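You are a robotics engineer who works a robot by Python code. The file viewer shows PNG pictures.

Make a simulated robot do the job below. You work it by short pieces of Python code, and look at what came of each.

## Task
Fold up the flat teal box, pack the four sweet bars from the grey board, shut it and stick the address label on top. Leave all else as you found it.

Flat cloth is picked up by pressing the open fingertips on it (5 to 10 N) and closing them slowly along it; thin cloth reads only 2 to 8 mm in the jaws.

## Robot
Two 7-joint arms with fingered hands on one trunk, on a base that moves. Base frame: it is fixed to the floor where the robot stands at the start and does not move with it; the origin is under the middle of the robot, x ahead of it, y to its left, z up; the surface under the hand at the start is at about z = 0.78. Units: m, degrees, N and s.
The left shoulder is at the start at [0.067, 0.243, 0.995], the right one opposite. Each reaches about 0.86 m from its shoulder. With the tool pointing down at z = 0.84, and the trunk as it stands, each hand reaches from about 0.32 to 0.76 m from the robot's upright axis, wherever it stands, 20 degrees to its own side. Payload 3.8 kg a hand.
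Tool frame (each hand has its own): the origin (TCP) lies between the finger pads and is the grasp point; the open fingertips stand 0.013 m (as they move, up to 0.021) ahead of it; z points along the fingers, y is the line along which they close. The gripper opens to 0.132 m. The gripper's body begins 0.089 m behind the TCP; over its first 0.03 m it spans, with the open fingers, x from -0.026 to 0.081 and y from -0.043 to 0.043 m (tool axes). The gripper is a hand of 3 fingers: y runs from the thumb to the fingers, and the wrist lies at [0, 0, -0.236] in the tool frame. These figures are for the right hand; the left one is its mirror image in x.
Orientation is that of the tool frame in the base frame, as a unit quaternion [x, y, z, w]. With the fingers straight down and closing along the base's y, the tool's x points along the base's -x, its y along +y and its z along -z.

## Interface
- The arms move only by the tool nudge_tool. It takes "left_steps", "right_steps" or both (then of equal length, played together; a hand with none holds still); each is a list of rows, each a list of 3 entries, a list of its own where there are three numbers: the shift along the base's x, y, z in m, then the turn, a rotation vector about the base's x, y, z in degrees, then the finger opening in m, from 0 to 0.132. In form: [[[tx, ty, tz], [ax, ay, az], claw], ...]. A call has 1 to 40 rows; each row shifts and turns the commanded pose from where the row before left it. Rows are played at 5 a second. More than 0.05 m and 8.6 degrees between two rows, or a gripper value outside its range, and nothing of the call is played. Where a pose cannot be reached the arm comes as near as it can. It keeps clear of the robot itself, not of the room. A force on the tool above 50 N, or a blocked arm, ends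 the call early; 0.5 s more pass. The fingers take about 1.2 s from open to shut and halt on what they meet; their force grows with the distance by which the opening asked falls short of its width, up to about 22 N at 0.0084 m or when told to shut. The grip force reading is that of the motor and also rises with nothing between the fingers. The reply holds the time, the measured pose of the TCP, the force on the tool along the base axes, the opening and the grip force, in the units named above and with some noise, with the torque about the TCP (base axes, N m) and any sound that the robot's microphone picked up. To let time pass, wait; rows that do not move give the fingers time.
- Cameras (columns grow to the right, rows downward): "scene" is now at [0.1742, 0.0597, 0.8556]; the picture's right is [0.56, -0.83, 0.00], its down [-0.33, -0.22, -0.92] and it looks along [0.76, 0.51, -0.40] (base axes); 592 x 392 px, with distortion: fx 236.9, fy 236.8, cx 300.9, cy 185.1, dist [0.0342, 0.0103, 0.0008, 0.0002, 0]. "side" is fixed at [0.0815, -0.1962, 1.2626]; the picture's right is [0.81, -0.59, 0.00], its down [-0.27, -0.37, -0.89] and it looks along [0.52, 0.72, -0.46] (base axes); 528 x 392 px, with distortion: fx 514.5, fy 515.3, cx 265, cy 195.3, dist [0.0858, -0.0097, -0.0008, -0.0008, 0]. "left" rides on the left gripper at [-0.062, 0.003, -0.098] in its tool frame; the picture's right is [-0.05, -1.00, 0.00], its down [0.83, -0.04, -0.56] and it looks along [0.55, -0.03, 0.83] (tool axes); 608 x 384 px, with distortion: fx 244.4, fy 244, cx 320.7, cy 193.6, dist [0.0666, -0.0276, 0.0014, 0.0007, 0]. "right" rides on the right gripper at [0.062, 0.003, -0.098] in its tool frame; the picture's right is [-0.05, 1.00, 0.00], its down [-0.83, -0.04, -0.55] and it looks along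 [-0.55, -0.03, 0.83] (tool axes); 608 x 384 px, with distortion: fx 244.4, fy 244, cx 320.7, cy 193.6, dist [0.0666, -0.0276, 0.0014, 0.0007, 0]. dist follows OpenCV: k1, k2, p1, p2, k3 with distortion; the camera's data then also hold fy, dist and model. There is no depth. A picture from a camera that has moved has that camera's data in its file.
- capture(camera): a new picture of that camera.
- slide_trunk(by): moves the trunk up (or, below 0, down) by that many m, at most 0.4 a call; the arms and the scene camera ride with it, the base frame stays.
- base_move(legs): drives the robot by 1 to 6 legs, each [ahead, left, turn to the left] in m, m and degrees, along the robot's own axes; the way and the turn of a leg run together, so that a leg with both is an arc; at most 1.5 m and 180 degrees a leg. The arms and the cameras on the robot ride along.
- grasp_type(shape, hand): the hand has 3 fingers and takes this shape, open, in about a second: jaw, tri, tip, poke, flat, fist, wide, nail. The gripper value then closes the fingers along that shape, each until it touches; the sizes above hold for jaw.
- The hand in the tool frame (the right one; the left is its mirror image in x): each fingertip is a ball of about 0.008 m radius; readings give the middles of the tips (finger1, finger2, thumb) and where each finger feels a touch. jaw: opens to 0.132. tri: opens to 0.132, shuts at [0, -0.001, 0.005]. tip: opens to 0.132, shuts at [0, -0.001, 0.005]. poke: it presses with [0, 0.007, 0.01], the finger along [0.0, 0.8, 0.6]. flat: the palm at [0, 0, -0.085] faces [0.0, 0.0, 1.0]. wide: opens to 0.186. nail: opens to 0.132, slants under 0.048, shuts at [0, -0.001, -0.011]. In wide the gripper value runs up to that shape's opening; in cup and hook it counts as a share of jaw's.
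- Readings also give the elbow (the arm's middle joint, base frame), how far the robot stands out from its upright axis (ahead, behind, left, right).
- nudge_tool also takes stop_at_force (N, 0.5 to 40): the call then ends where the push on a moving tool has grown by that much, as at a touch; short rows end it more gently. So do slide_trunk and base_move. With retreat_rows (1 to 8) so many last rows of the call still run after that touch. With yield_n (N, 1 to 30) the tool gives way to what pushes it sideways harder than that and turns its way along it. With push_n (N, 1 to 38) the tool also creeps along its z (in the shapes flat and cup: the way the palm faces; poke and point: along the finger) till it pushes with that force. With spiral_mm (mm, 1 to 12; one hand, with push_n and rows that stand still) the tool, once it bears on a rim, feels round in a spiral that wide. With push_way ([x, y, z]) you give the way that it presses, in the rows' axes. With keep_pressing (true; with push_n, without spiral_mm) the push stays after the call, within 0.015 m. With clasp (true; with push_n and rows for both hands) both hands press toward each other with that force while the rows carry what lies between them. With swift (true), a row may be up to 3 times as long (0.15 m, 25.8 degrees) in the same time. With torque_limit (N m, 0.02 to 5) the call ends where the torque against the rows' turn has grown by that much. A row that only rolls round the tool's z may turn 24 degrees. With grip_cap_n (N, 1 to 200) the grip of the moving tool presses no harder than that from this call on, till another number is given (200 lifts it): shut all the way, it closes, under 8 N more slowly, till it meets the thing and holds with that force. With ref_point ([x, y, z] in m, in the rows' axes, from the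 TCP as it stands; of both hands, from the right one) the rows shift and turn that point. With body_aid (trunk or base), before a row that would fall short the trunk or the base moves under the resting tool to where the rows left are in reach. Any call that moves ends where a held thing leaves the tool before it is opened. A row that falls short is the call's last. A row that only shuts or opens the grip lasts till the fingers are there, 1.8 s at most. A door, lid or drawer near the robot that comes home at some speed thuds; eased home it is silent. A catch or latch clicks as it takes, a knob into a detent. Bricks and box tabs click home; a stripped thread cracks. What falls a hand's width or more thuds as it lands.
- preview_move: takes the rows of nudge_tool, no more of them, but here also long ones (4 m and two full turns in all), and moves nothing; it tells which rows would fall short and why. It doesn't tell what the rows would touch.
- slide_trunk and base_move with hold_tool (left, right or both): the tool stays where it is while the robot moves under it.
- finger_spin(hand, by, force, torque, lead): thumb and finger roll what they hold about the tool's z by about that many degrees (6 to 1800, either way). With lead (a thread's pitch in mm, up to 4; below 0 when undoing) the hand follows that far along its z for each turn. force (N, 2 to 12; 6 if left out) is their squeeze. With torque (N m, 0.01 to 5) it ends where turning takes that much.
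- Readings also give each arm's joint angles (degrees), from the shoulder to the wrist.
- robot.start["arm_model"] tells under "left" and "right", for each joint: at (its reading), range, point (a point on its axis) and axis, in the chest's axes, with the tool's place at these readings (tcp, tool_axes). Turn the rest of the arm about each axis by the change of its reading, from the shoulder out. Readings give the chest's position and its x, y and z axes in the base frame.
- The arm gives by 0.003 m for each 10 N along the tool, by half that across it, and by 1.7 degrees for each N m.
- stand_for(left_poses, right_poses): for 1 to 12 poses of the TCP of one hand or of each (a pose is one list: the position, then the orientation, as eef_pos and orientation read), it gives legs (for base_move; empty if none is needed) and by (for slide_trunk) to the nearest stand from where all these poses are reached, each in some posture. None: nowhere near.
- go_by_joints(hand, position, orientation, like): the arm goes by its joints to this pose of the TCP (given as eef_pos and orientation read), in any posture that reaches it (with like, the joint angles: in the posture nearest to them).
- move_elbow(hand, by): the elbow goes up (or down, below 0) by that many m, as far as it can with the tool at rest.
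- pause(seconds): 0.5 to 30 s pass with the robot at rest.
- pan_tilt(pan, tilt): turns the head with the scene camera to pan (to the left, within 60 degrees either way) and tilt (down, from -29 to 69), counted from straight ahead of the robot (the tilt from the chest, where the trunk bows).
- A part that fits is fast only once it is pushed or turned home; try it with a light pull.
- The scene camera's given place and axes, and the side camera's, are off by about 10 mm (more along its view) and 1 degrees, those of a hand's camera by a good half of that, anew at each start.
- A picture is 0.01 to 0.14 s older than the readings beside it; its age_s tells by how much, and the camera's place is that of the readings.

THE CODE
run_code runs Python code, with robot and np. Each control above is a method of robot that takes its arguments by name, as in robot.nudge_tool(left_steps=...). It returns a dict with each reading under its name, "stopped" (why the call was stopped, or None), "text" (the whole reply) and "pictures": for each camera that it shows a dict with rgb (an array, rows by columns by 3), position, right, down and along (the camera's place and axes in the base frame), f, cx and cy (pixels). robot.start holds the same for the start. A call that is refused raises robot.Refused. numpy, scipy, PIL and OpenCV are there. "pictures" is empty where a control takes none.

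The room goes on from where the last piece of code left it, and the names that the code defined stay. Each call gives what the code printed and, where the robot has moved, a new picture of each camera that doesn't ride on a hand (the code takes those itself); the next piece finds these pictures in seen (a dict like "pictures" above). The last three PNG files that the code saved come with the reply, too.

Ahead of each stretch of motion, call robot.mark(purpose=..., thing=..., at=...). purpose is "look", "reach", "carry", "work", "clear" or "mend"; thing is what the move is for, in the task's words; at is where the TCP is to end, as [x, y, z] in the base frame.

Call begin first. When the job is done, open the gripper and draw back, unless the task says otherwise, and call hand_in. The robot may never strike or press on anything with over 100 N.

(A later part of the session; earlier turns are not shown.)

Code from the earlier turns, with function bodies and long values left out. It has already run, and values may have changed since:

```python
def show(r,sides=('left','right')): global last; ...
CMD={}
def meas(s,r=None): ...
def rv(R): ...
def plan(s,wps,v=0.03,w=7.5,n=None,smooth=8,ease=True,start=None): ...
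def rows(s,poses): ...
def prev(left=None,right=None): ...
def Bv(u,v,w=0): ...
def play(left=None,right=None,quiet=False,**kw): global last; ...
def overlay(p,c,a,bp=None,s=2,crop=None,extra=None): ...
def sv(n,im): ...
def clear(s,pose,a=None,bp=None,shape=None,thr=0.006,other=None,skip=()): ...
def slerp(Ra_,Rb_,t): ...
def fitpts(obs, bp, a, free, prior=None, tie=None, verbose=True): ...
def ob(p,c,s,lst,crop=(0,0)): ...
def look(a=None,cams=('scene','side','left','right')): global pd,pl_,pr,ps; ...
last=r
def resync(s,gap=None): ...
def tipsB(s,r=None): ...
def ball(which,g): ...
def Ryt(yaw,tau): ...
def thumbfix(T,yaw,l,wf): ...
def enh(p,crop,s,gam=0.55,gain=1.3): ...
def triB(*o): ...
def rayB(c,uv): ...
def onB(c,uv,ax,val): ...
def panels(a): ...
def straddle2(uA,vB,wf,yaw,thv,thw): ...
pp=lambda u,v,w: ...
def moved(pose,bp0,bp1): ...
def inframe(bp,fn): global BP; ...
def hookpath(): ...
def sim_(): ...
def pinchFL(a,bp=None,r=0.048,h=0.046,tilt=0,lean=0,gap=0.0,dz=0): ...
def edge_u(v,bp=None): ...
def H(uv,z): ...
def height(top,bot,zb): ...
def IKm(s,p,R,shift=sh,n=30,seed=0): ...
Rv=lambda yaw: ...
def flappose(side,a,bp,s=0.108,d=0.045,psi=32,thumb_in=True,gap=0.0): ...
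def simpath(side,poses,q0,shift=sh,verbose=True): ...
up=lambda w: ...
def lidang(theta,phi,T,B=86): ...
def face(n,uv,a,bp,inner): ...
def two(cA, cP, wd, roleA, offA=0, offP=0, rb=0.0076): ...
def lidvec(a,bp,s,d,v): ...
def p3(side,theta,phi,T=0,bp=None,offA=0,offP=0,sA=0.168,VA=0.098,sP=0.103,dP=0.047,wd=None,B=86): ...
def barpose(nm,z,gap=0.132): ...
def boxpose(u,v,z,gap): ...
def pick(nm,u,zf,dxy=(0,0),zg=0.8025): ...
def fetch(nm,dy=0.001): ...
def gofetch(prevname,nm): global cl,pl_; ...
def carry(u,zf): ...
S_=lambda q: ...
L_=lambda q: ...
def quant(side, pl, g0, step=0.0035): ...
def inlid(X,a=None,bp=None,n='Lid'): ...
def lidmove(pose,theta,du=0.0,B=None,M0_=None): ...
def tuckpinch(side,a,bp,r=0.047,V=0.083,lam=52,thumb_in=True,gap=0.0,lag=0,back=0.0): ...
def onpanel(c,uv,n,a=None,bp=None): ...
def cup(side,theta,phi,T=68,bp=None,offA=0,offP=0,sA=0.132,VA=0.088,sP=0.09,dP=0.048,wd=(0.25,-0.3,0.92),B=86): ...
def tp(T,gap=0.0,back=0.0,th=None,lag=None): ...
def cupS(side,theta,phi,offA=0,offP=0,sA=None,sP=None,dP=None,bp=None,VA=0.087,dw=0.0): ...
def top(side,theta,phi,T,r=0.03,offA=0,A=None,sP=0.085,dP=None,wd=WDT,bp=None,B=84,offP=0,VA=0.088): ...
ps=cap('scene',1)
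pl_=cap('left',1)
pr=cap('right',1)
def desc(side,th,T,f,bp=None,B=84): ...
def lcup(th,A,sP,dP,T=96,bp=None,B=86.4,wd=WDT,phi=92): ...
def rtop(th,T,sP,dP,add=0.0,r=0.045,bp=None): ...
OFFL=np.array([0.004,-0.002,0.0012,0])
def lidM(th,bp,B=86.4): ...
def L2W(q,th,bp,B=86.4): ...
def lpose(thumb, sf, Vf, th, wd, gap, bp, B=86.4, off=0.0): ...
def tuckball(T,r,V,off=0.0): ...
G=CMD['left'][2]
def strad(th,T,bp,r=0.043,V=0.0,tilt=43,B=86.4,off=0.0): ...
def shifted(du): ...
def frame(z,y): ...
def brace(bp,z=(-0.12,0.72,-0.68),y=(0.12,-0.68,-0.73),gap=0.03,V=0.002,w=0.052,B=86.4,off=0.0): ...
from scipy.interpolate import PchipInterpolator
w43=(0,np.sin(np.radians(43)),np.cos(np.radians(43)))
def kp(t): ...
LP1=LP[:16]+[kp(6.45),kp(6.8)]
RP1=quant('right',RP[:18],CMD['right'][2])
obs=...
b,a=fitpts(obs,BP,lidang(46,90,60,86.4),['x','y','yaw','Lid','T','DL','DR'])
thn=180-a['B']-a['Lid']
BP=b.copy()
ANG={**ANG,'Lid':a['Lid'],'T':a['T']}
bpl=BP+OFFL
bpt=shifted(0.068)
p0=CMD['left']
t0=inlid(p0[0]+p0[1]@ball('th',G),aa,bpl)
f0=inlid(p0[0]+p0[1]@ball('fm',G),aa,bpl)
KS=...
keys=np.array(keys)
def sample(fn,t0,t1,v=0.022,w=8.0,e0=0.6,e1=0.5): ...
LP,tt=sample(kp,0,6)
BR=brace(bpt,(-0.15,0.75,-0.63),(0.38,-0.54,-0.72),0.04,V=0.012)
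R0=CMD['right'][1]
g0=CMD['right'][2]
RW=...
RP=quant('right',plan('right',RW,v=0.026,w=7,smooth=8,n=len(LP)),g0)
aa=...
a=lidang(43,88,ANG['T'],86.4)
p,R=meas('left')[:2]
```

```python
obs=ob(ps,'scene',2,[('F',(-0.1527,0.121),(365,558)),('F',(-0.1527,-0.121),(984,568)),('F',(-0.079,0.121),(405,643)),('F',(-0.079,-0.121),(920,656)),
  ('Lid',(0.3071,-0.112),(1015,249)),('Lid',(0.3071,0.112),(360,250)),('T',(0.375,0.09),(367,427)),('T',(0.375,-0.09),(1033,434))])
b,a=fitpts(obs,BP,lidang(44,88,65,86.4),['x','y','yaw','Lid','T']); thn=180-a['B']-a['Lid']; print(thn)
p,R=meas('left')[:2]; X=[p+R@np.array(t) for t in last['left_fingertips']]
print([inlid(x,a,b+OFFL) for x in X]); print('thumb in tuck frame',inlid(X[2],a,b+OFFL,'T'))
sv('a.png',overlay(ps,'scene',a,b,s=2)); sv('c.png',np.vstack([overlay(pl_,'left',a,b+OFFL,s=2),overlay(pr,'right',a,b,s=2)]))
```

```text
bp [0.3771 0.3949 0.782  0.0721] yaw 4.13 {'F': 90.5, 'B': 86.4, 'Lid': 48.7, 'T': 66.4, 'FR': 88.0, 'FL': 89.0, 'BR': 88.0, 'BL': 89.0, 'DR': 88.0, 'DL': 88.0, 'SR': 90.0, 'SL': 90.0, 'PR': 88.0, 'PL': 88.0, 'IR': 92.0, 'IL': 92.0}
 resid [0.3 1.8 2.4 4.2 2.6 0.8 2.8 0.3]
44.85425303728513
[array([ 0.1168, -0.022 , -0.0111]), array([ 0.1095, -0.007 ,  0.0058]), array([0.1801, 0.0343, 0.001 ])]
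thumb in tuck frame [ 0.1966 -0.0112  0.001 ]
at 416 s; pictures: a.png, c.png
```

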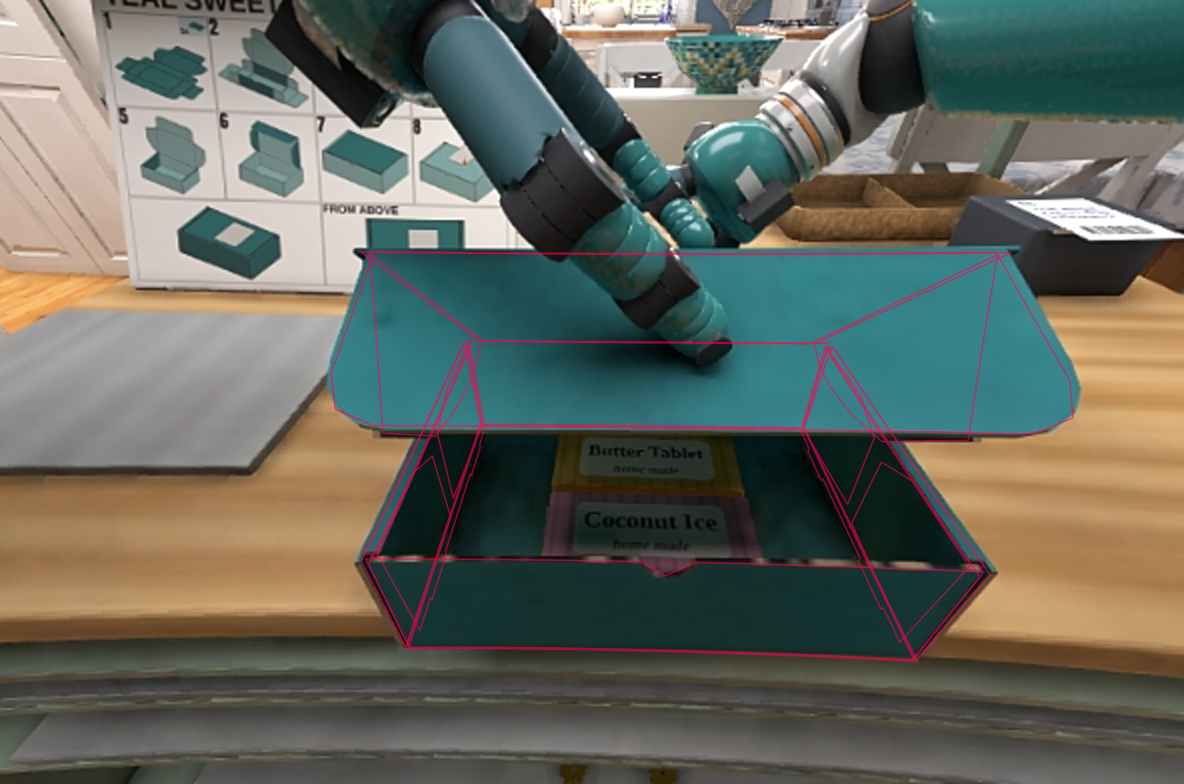

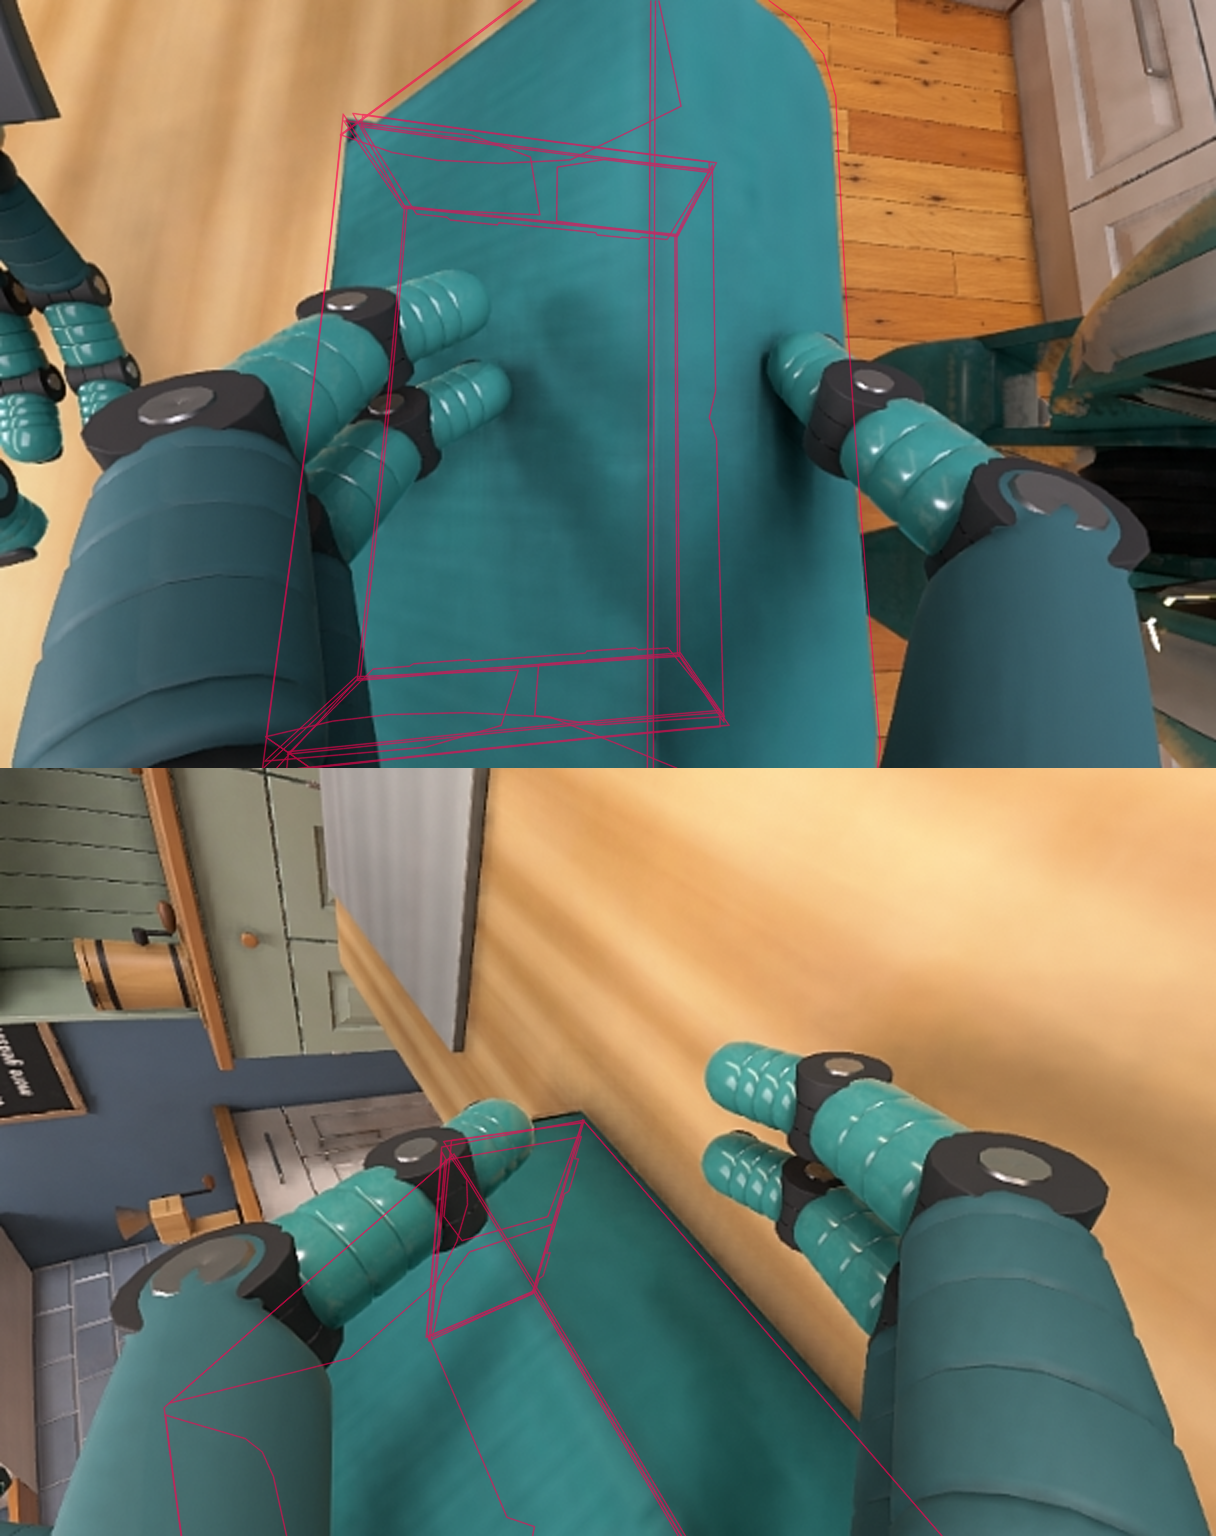

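```python
BP=b.copy(); ANG={**ANG,'Lid':a['Lid'],'T':a['T']}
tb=tipsB('right'); print(tb.round(4)); dub=tb[1][0]-(0.081+tb[1][2]*0.063+0.0076)-0.001; print(dub)
p0=CMD['left']; aa=lidang(44,90,66,86.4); t0=inlid(p0[0]+p0[1]@ball('th',G),aa,BP+OFFL); f0=inlid(p0[0]+p0[1]@ball('fm',G),aa,BP+OFFL); print(t0,f0)
keys=[np.r_[t0,f0[0],f0[2],-p0[1][:,2],44.0,0]]
for th,T,du in [(42.5,80,0.002),(41,88,0.02),(39,91,0.045),(36,96,dub-0.004),(32.5,105,dub+0.001)]:
    keys.append(np.r_[tuckball(T,0.043,0.002),0.10,0.002,w43,th,du])
keys=np.array(keys); F_=PchipInterpolator(np.arange(len(keys)),keys)
LP,tt=sample(kp,0,5,v=0.014,w=5)
print(np.round([np.linalg.norm(r[0]) for r in rows('left',LP)],3),np.round([np.linalg.norm(r[1]) for r in rows('left',LP)],1))
print(clear('left',LP[-1],None,other=CMD['right'],thr=0.05))
robot.mark(purpose='work',thing='tuck flap of the teal box',at=[float(v) for v in LP[-1][0]])
r=play(LP); show(r,['right'])
BP0=BP.copy(); BP=shifted(dub); a=lidang(32.5,88,105,86.4); look(a)
p,R=meas('left')[:2]; print([inlid(p+R@np.array(t),a,BP+OFFL) for t in last['left_fingertips']], last['left_fingertips'])
```

```text
[[0.1857 0.0124 0.0557]
 [0.1633 0.0058 0.0505]
 [0.155  0.0411 0.0951]]
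0.07048786583639619
[0.1792 0.0309 0.0008] [ 0.1107 -0.0173 -0.0022]
[0.003 0.004 0.006 0.012 0.012 0.013 0.012 0.012 0.01  0.005] [1.6 4.4 3.8 1.7 1.3 1.2 1.6 1.9 2.9 1.5]
['otherhand:f2mid 24']
t 418.0 stopped None
left pos [0.4213, 0.3996, 0.9124] q [0.659, 0.643, -0.183, 0.345] F [-2.3, 0.2, 3.5] gap 0.0644 grip 0.1 jaw J [65.4, 55.0, -61.2, 117.9, 72.6, -44.5, 72.1]
  >> left_touch: [-, [0.0139, 0.0345, 0.0079], [0.002, -0.0336, 0.0054]]
  >> left joints allow a turn about the tool's z of: [360.0, -140.0]
  >> stops so far: 1
t 418.0 stopped None
right pos [0.5397, 0.4282, 0.859] q [0.878, 0.214, 0.019, -0.427] F [-0.4, -0.2, 0.9] gap 0.0404 grip 0.2 jaw J [70.7, 27.1, -50.0, 53.5, -70.6, 70.1, -94.2]
  >> left_touch: [-, [0.0139, 0.0345, 0.0079], [0.002, -0.0336, 0.0054]]
  >> left joints allow a turn about the tool's z of: [360.0, -140.0]
  >> stops so far: 1
[array([ 0.0994, -0.0213, -0.0084]), array([ 0.089 , -0.0071,  0.0093]), array([0.1535, 0.0439, 0.0015])] [[-0.0123, 0.043, 0.0046], [0.0125, 0.0401, 0.0045], [-0.0002, -0.0415, 0.0033]]
at 418 s; pictures: scene, side, a.png, c.png, b.png
```

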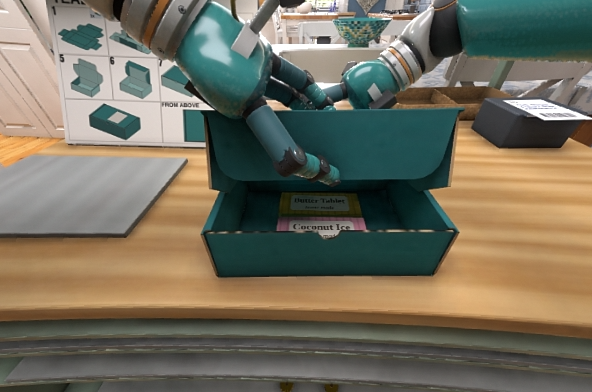

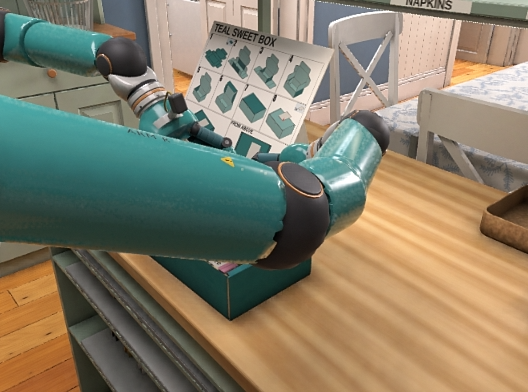

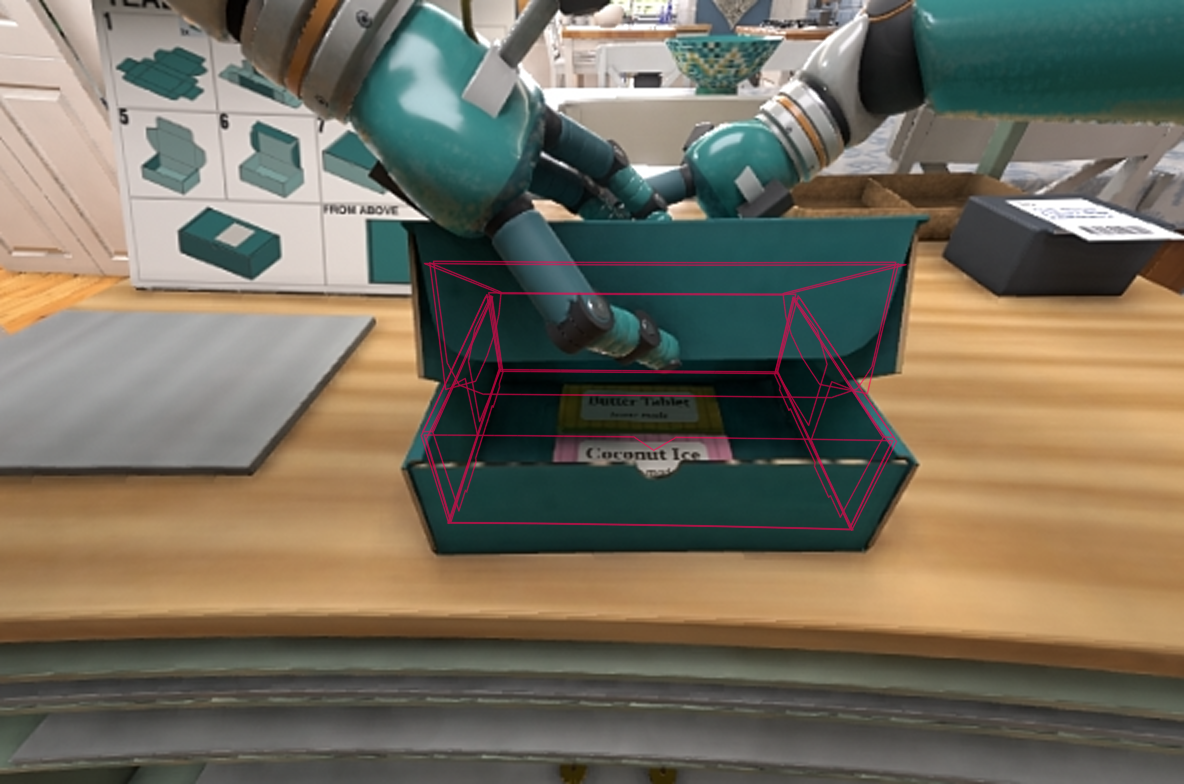

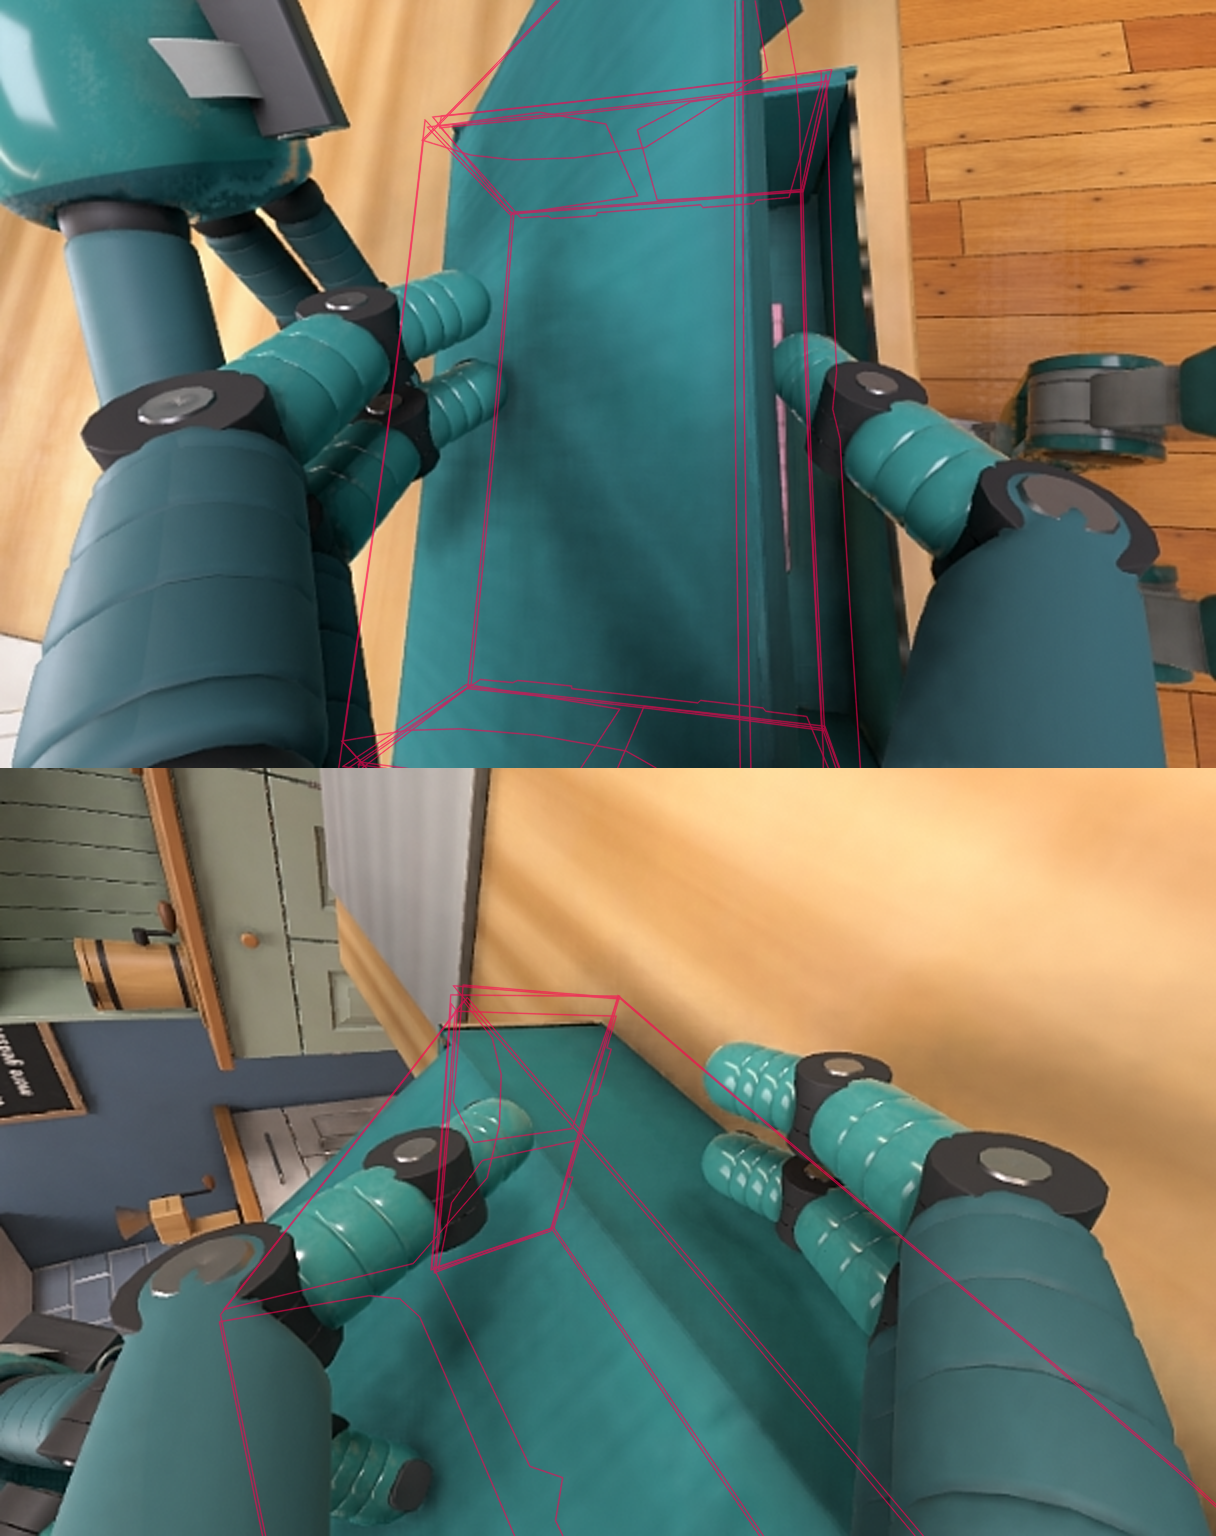

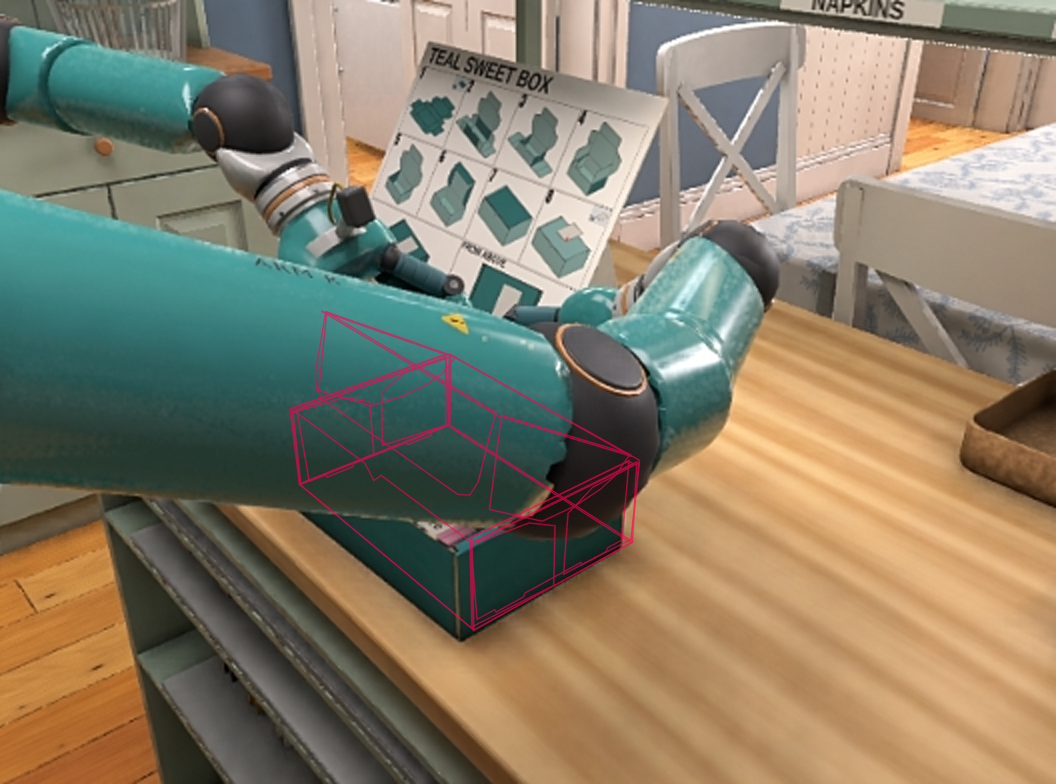

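```python
sv('b.png',enh(ps,(180,80,480,290),4))
obs=ob(ps,'scene',2,[('F',(-0.1527,0.121),(411,463)),('F',(-0.1527,-0.121),(906,462)),('F',(-0.079,0.121),(439,551)),('F',(-0.079,-0.121),(864,549)),
  ('Lid',(0.3071,-0.112),(922,220)),('Lid',(0.3071,0.112),(408,223)),('T',(0.375,0.09),(478,359)),('T',(0.375,-0.09),(835,357)),('DL',(0.2782,0.1762),(424,377)),('DR',(0.2782,-0.1762),(898,373))])
b,a=fitpts(obs,BP,lidang(42,88,118,86.4),['x','y','yaw','Lid','T','DL','DR']); thn=180-a['B']-a['Lid']; print(thn)
p,R=meas('left')[:2]; X=[p+R@np.array(t) for t in last['left_fingertips']]
print([inlid(x,a,b+OFFL) for x in X]); print('thumb in tuck frame',inlid(X[2],a,b+OFFL,'T')-np.array([0.1536,0,0]))
sv('a.png',overlay(ps,'scene',a,b,s=2)); sv('c.png',np.vstack([overlay(pl_,'left',a,b+OFFL,s=2),overlay(pr,'right',a,b,s=2)]))
```

```text
bp [0.43   0.4001 0.782  0.0939] yaw 5.38 {'F': 90.5, 'B': 86.4, 'Lid': 51.7, 'T': 122.6, 'FR': 88.0, 'FL': 89.0, 'BR': 88.0, 'BL': 89.0, 'DR': 85.4, 'DL': 87.2, 'SR': 90.0, 'SL': 90.0, 'PR': 88.0, 'PL': 88.0, 'IR': 92.0, 'IL': 92.0}
 resid [0.1 0.7 1.  2.2 0.1 0.6 0.5 1.  1.9 1.1]
41.90415526959669
[array([ 0.0886, -0.0162, -0.0105]), array([ 0.0758, -0.0041,  0.0072]), array([0.1312, 0.0568, 0.0013])]
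thumb in tuck frame [ 0.0608 -0.0133  0.0013]
at 418 s; pictures: b.png, a.png, c.png
```

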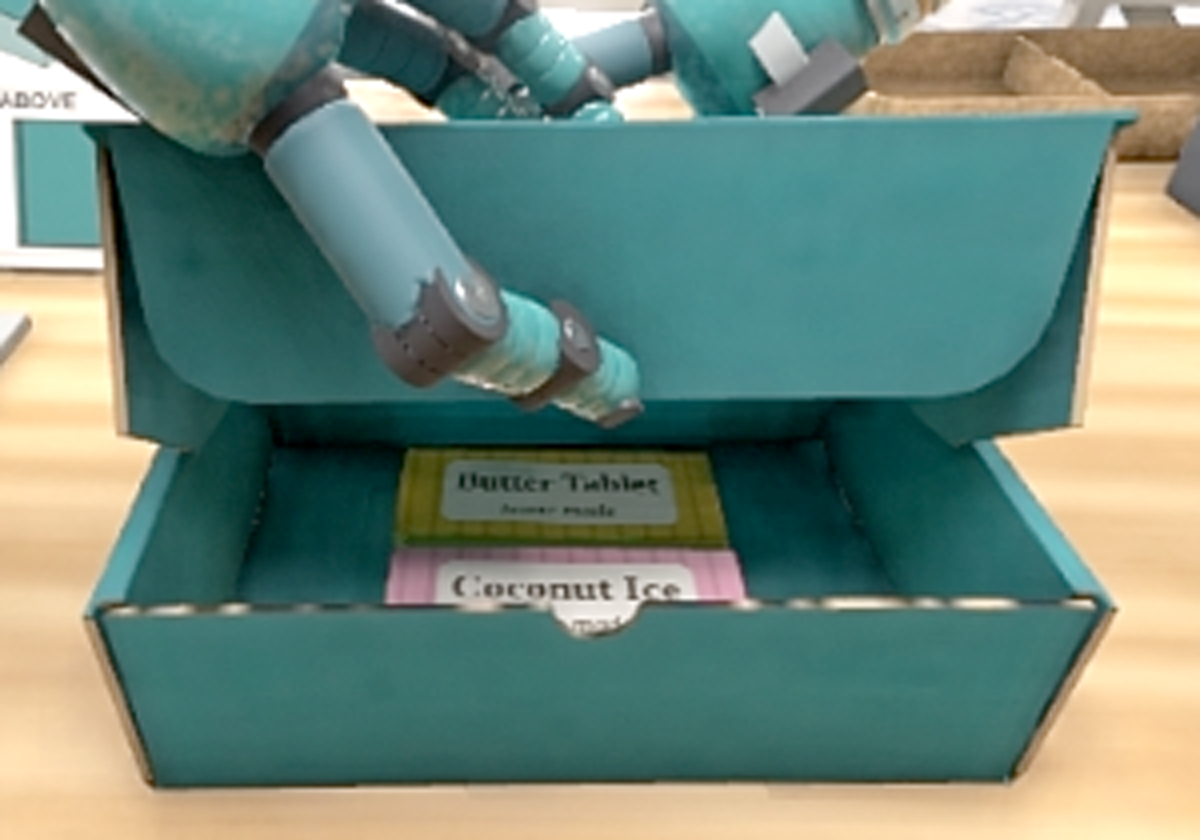

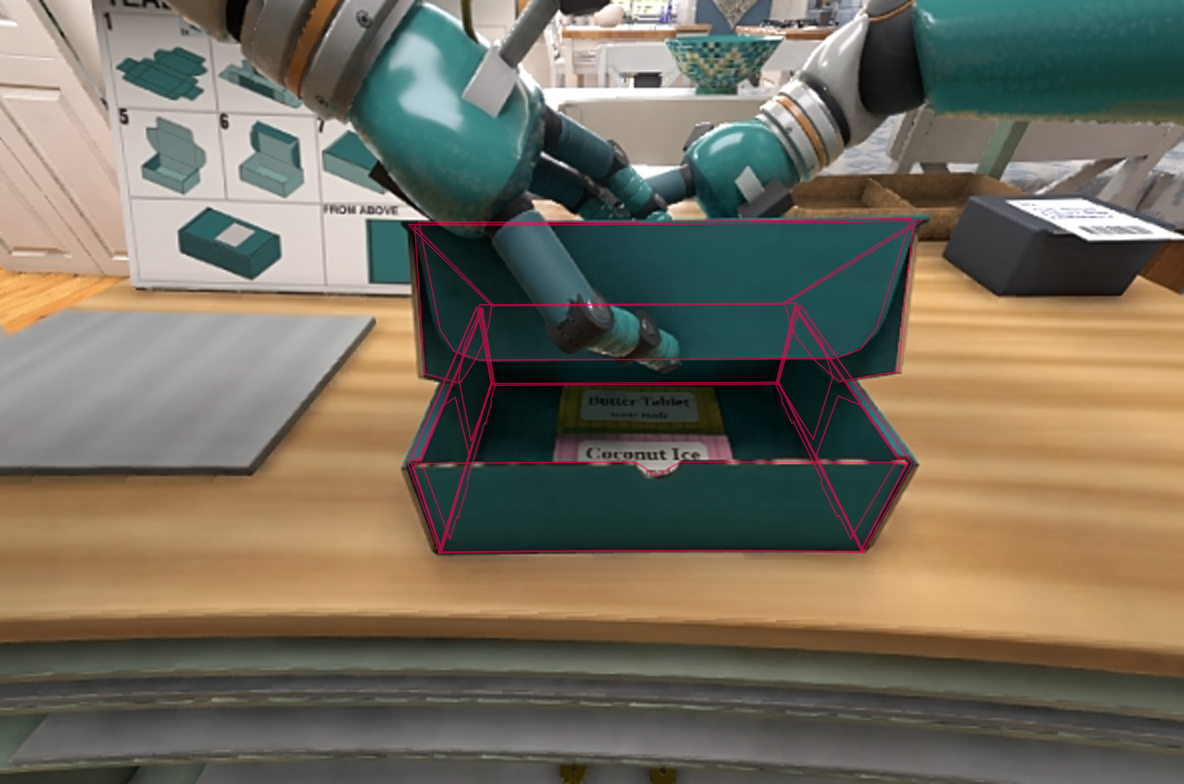

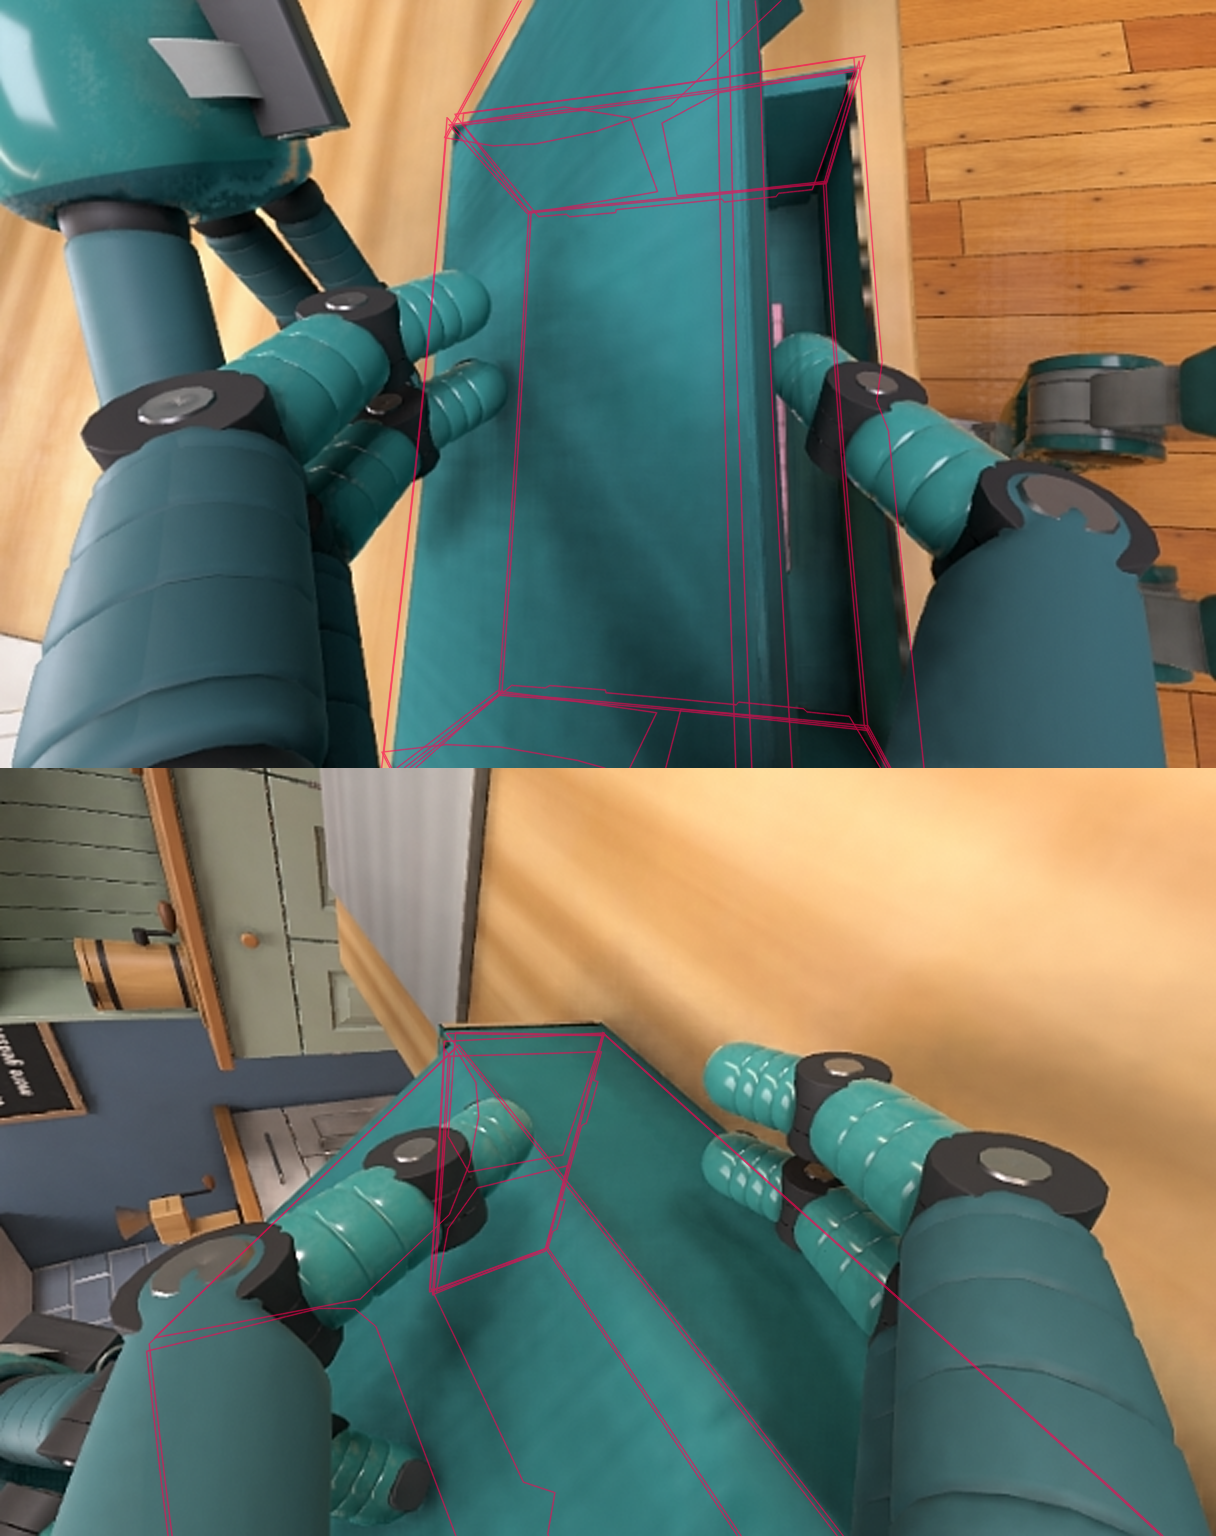

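```python
BP=b.copy(); ANG={**ANG,'Lid':a['Lid'],'T':a['T']}; OFFL=np.array([0.0003,0,0.001,0])
p,R=meas('left')[:2]; X=[p+R@np.array(t) for t in last['left_fingertips']]
print([inlid(x,a,BP) for x in X]); print('thumb in tuck frame',inlid(X[2],a,BP,'T')-np.array([0.1536,0,0]))
tb=tipsB('right'); dub=tb[1][0]-(0.081+tb[1][2]*0.063+0.0076)-0.001; print(tb.round(4),dub)
p0=CMD['left']; aa=lidang(42,90,122,86.4); t0=inlid(p0[0]+p0[1]@ball('th',G),aa,BP+OFFL); f0=inlid(p0[0]+p0[1]@ball('fm',G),aa,BP+OFFL); print(t0,f0,[inlid(p0[0]+p0[1]@ball(k,G),aa,BP+OFFL) for k in ('f1','f2')])
keys=[np.r_[t0,f0[0],f0[2],-p0[1][:,2],41.5,0]]
for th,T,r_ in [(37,118,0.056),(31,114,0.050),(26,111,0.046),(21,108,0.043)]:
    keys.append(np.r_[tuckball(T,r_,0.002),0.09,0.002,w43,th,0.0])
keys=np.array(keys); F_=PchipInterpolator(np.arange(len(keys)),keys)
LP,tt=sample(kp,0,4,v=0.008,w=3.5)
print(np.round([np.linalg.norm(r[0]) for r in rows('left',LP)],3),np.round([np.linalg.norm(r[1]) for r in rows('left',LP)],1))
RB=[CMD['right'][0]+Bv(-(dub-0.003),0,0),CMD['right'][1],CMD['right'][2]]
RP=plan('right',[RB],v=0.006,smooth=0)
for p,t in zip(LP,tt):
    k=F_(t); aa=lidang(k[8],88,np.interp(t,range(5),[122,118,114,111,108]),86.4)
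    print(round(k[8],1),[inlid(p[0]+p[1]@ball(q,G),aa,BP+OFFL).round(3).tolist() for q in ('f1','f2','th')],clear('left',p,aa,BP+OFFL,thr=0.008,other=RB),clear('right',RB,aa,BP,thr=0.008))
prev(LP,RP);
```

```text
[array([ 0.0866, -0.0197, -0.0128]), array([ 0.0738, -0.0076,  0.0049]), array([ 0.1292,  0.0534, -0.0011])]
thumb in tuck frame [ 0.059  -0.0097 -0.0011]
[[0.1322 0.0082 0.056 ]
 [0.1097 0.0022 0.0508]
 [0.1022 0.0376 0.0954]] 0.016914715537699382
[ 0.126   0.0536 -0.0007] [ 0.0774 -0.0146 -0.0028] [array([ 0.0706, -0.0101,  0.0056]), array([ 0.0842, -0.0192, -0.0111])]
[0.004 0.005 0.005 0.006 0.006 0.006 0.006 0.003] [1.1 2.1 2.2 1.2 1.1 1.6 1.8 0.9]
40.6 [[0.073, -0.01, 0.007], [0.086, -0.019, -0.01], [0.128, 0.054, 0.0]] ['Lid:f2tip0 -1', 'T:thtip0 -3', 'DL:box 4'] ['B:f2tip0 5']
38.9 [[0.077, -0.01, 0.009], [0.09, -0.019, -0.008], [0.132, 0.054, 0.002]] ['Lid:f2tip0 -1', 'T:thtip0 -1', 'DL:box 4'] ['B:f2tip0 5']
36.9 [[0.08, -0.01, 0.01], [0.094, -0.019, -0.007], [0.136, 0.054, 0.002]] ['Lid:f2tip0 -1', 'T:thtip0 -0', 'DL:box 5'] ['B:f2tip0 5']
33.2 [[0.082, -0.01, 0.01], [0.095, -0.02, -0.007], [0.14, 0.051, 0.002]] ['Lid:f2tip0 -1', 'T:thtip0 0', 'DL:box 8'] ['B:f2tip0 5']
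29.1 [[0.082, -0.01, 0.01], [0.095, -0.02, -0.006], [0.144, 0.048, 0.002]] ['Lid:f2tip0 -1', 'T:thtip0 -0'] ['B:f2tip0 5']
25.6 [[0.083, -0.01, 0.01], [0.096, -0.021, -0.006], [0.146, 0.046, 0.002]] ['Lid:f2tip0 -1', 'T:thtip0 -0'] ['B:f2tip0 5']
22.5 [[0.084, -0.01, 0.01], [0.096, -0.021, -0.006], [0.148, 0.044, 0.002]] ['Lid:f2tip0 -1', 'T:thtip0 -0'] ['B:f2tip0 5']
21.0 [[0.084, -0.01, 0.01], [0.096, -0.022, -0.006], [0.149, 0.044, 0.002]] ['F:thtip 6', 'Lid:f2tip0 -1', 'T:thtip0 -0'] ['B:f2tip0 5']
PREVIEW: every row is in reach
left fingertips at the last pose, as now bent (base frame): [[0.431, 0.393, 0.91], [0.435, 0.41, 0.893], [0.358, 0.396, 0.869]]
right fingertips at the last pose, as now bent (base frame): [[0.547, 0.42, 0.837], [0.525, 0.411, 0.832], [0.514, 0.446, 0.877]]
at 418 s; pictures: scene, side
```

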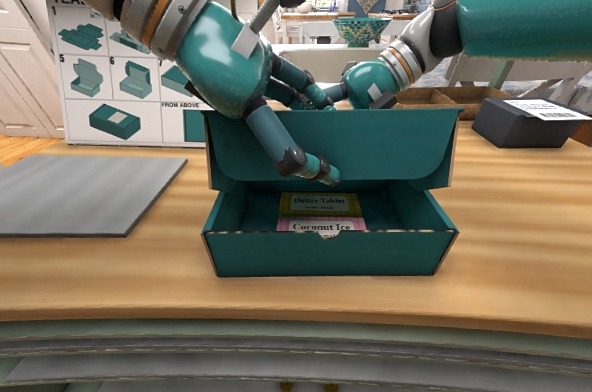

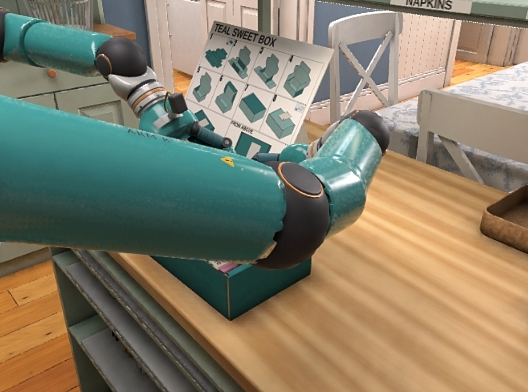

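```python
keys=[np.r_[t0,f0[0],f0[2],-p0[1][:,2],41.5,0]]
for th,T,r_ in [(36.5,118,0.052),(31,114,0.047),(26,111,0.044),(20.5,108,0.0415)]:
    keys.append(np.r_[tuckball(T,r_,0.002),0.09,0.002,w43,th,0.0])
keys=np.array(keys); F_=PchipInterpolator(np.arange(len(keys)),keys)
LP,tt=sample(kp,0,4,v=0.008,w=3.5)
print(clear('left',LP[-1],lidang(20.5,88,108,86.4),BP+OFFL,thr=0.008))
robot.mark(purpose='work',thing='lid of the teal box',at=[float(v) for v in LP[-1][0]])
r=play(LP,RP)
a=lidang(21,88,108,86.4); look(a)
sv('b.png',enh(ps,(180,100,480,300),4))
p,R=meas('left')[:2]; print([inlid(p+R@np.array(t),a,BP) for t in last['left_fingertips']], last['left_fingertips'])
```

```text
['F:thtip 6', 'Lid:f2tip0 -1', 'T:thtip0 -0']
t 420.0 stopped None
left pos [0.3964, 0.4014, 0.8901] q [0.665, 0.607, -0.117, 0.418] F [3.2, 0.1, 4.4] gap 0.0661 grip 0.0 jaw J [55.4, 55.2, -61.5, 127.2, 44.5, -42.0, 82.2]
right pos [0.5273, 0.4271, 0.8586] q [0.878, 0.214, 0.019, -0.427] F [0.5, 0.7, 0.8] gap 0.0404 grip 0.1 jaw J [68.7, 29.5, -50.3, 59.7, -71.3, 68.5, -91.2]
  >> left_touch: [-, [0.0135, 0.036, 0.0072], [0.0018, -0.0353, 0.0063]]
  >> left joints allow a turn about the tool's z of: [360.0, -150.0]
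  >> right joints allow a turn about the tool's z of: [310.0, -80.0]
  >> stops so far: 1
[array([ 0.0957, -0.0263, -0.0073]), array([ 0.0843, -0.0118,  0.0087]), array([0.1496, 0.041 , 0.0018])] [[-0.0123, 0.043, 0.0046], [0.0119, 0.0407, 0.0054], [0.0004, -0.0427, 0.0038]]
at 420 s; pictures: scene, side, a.png, c.png, b.png
```

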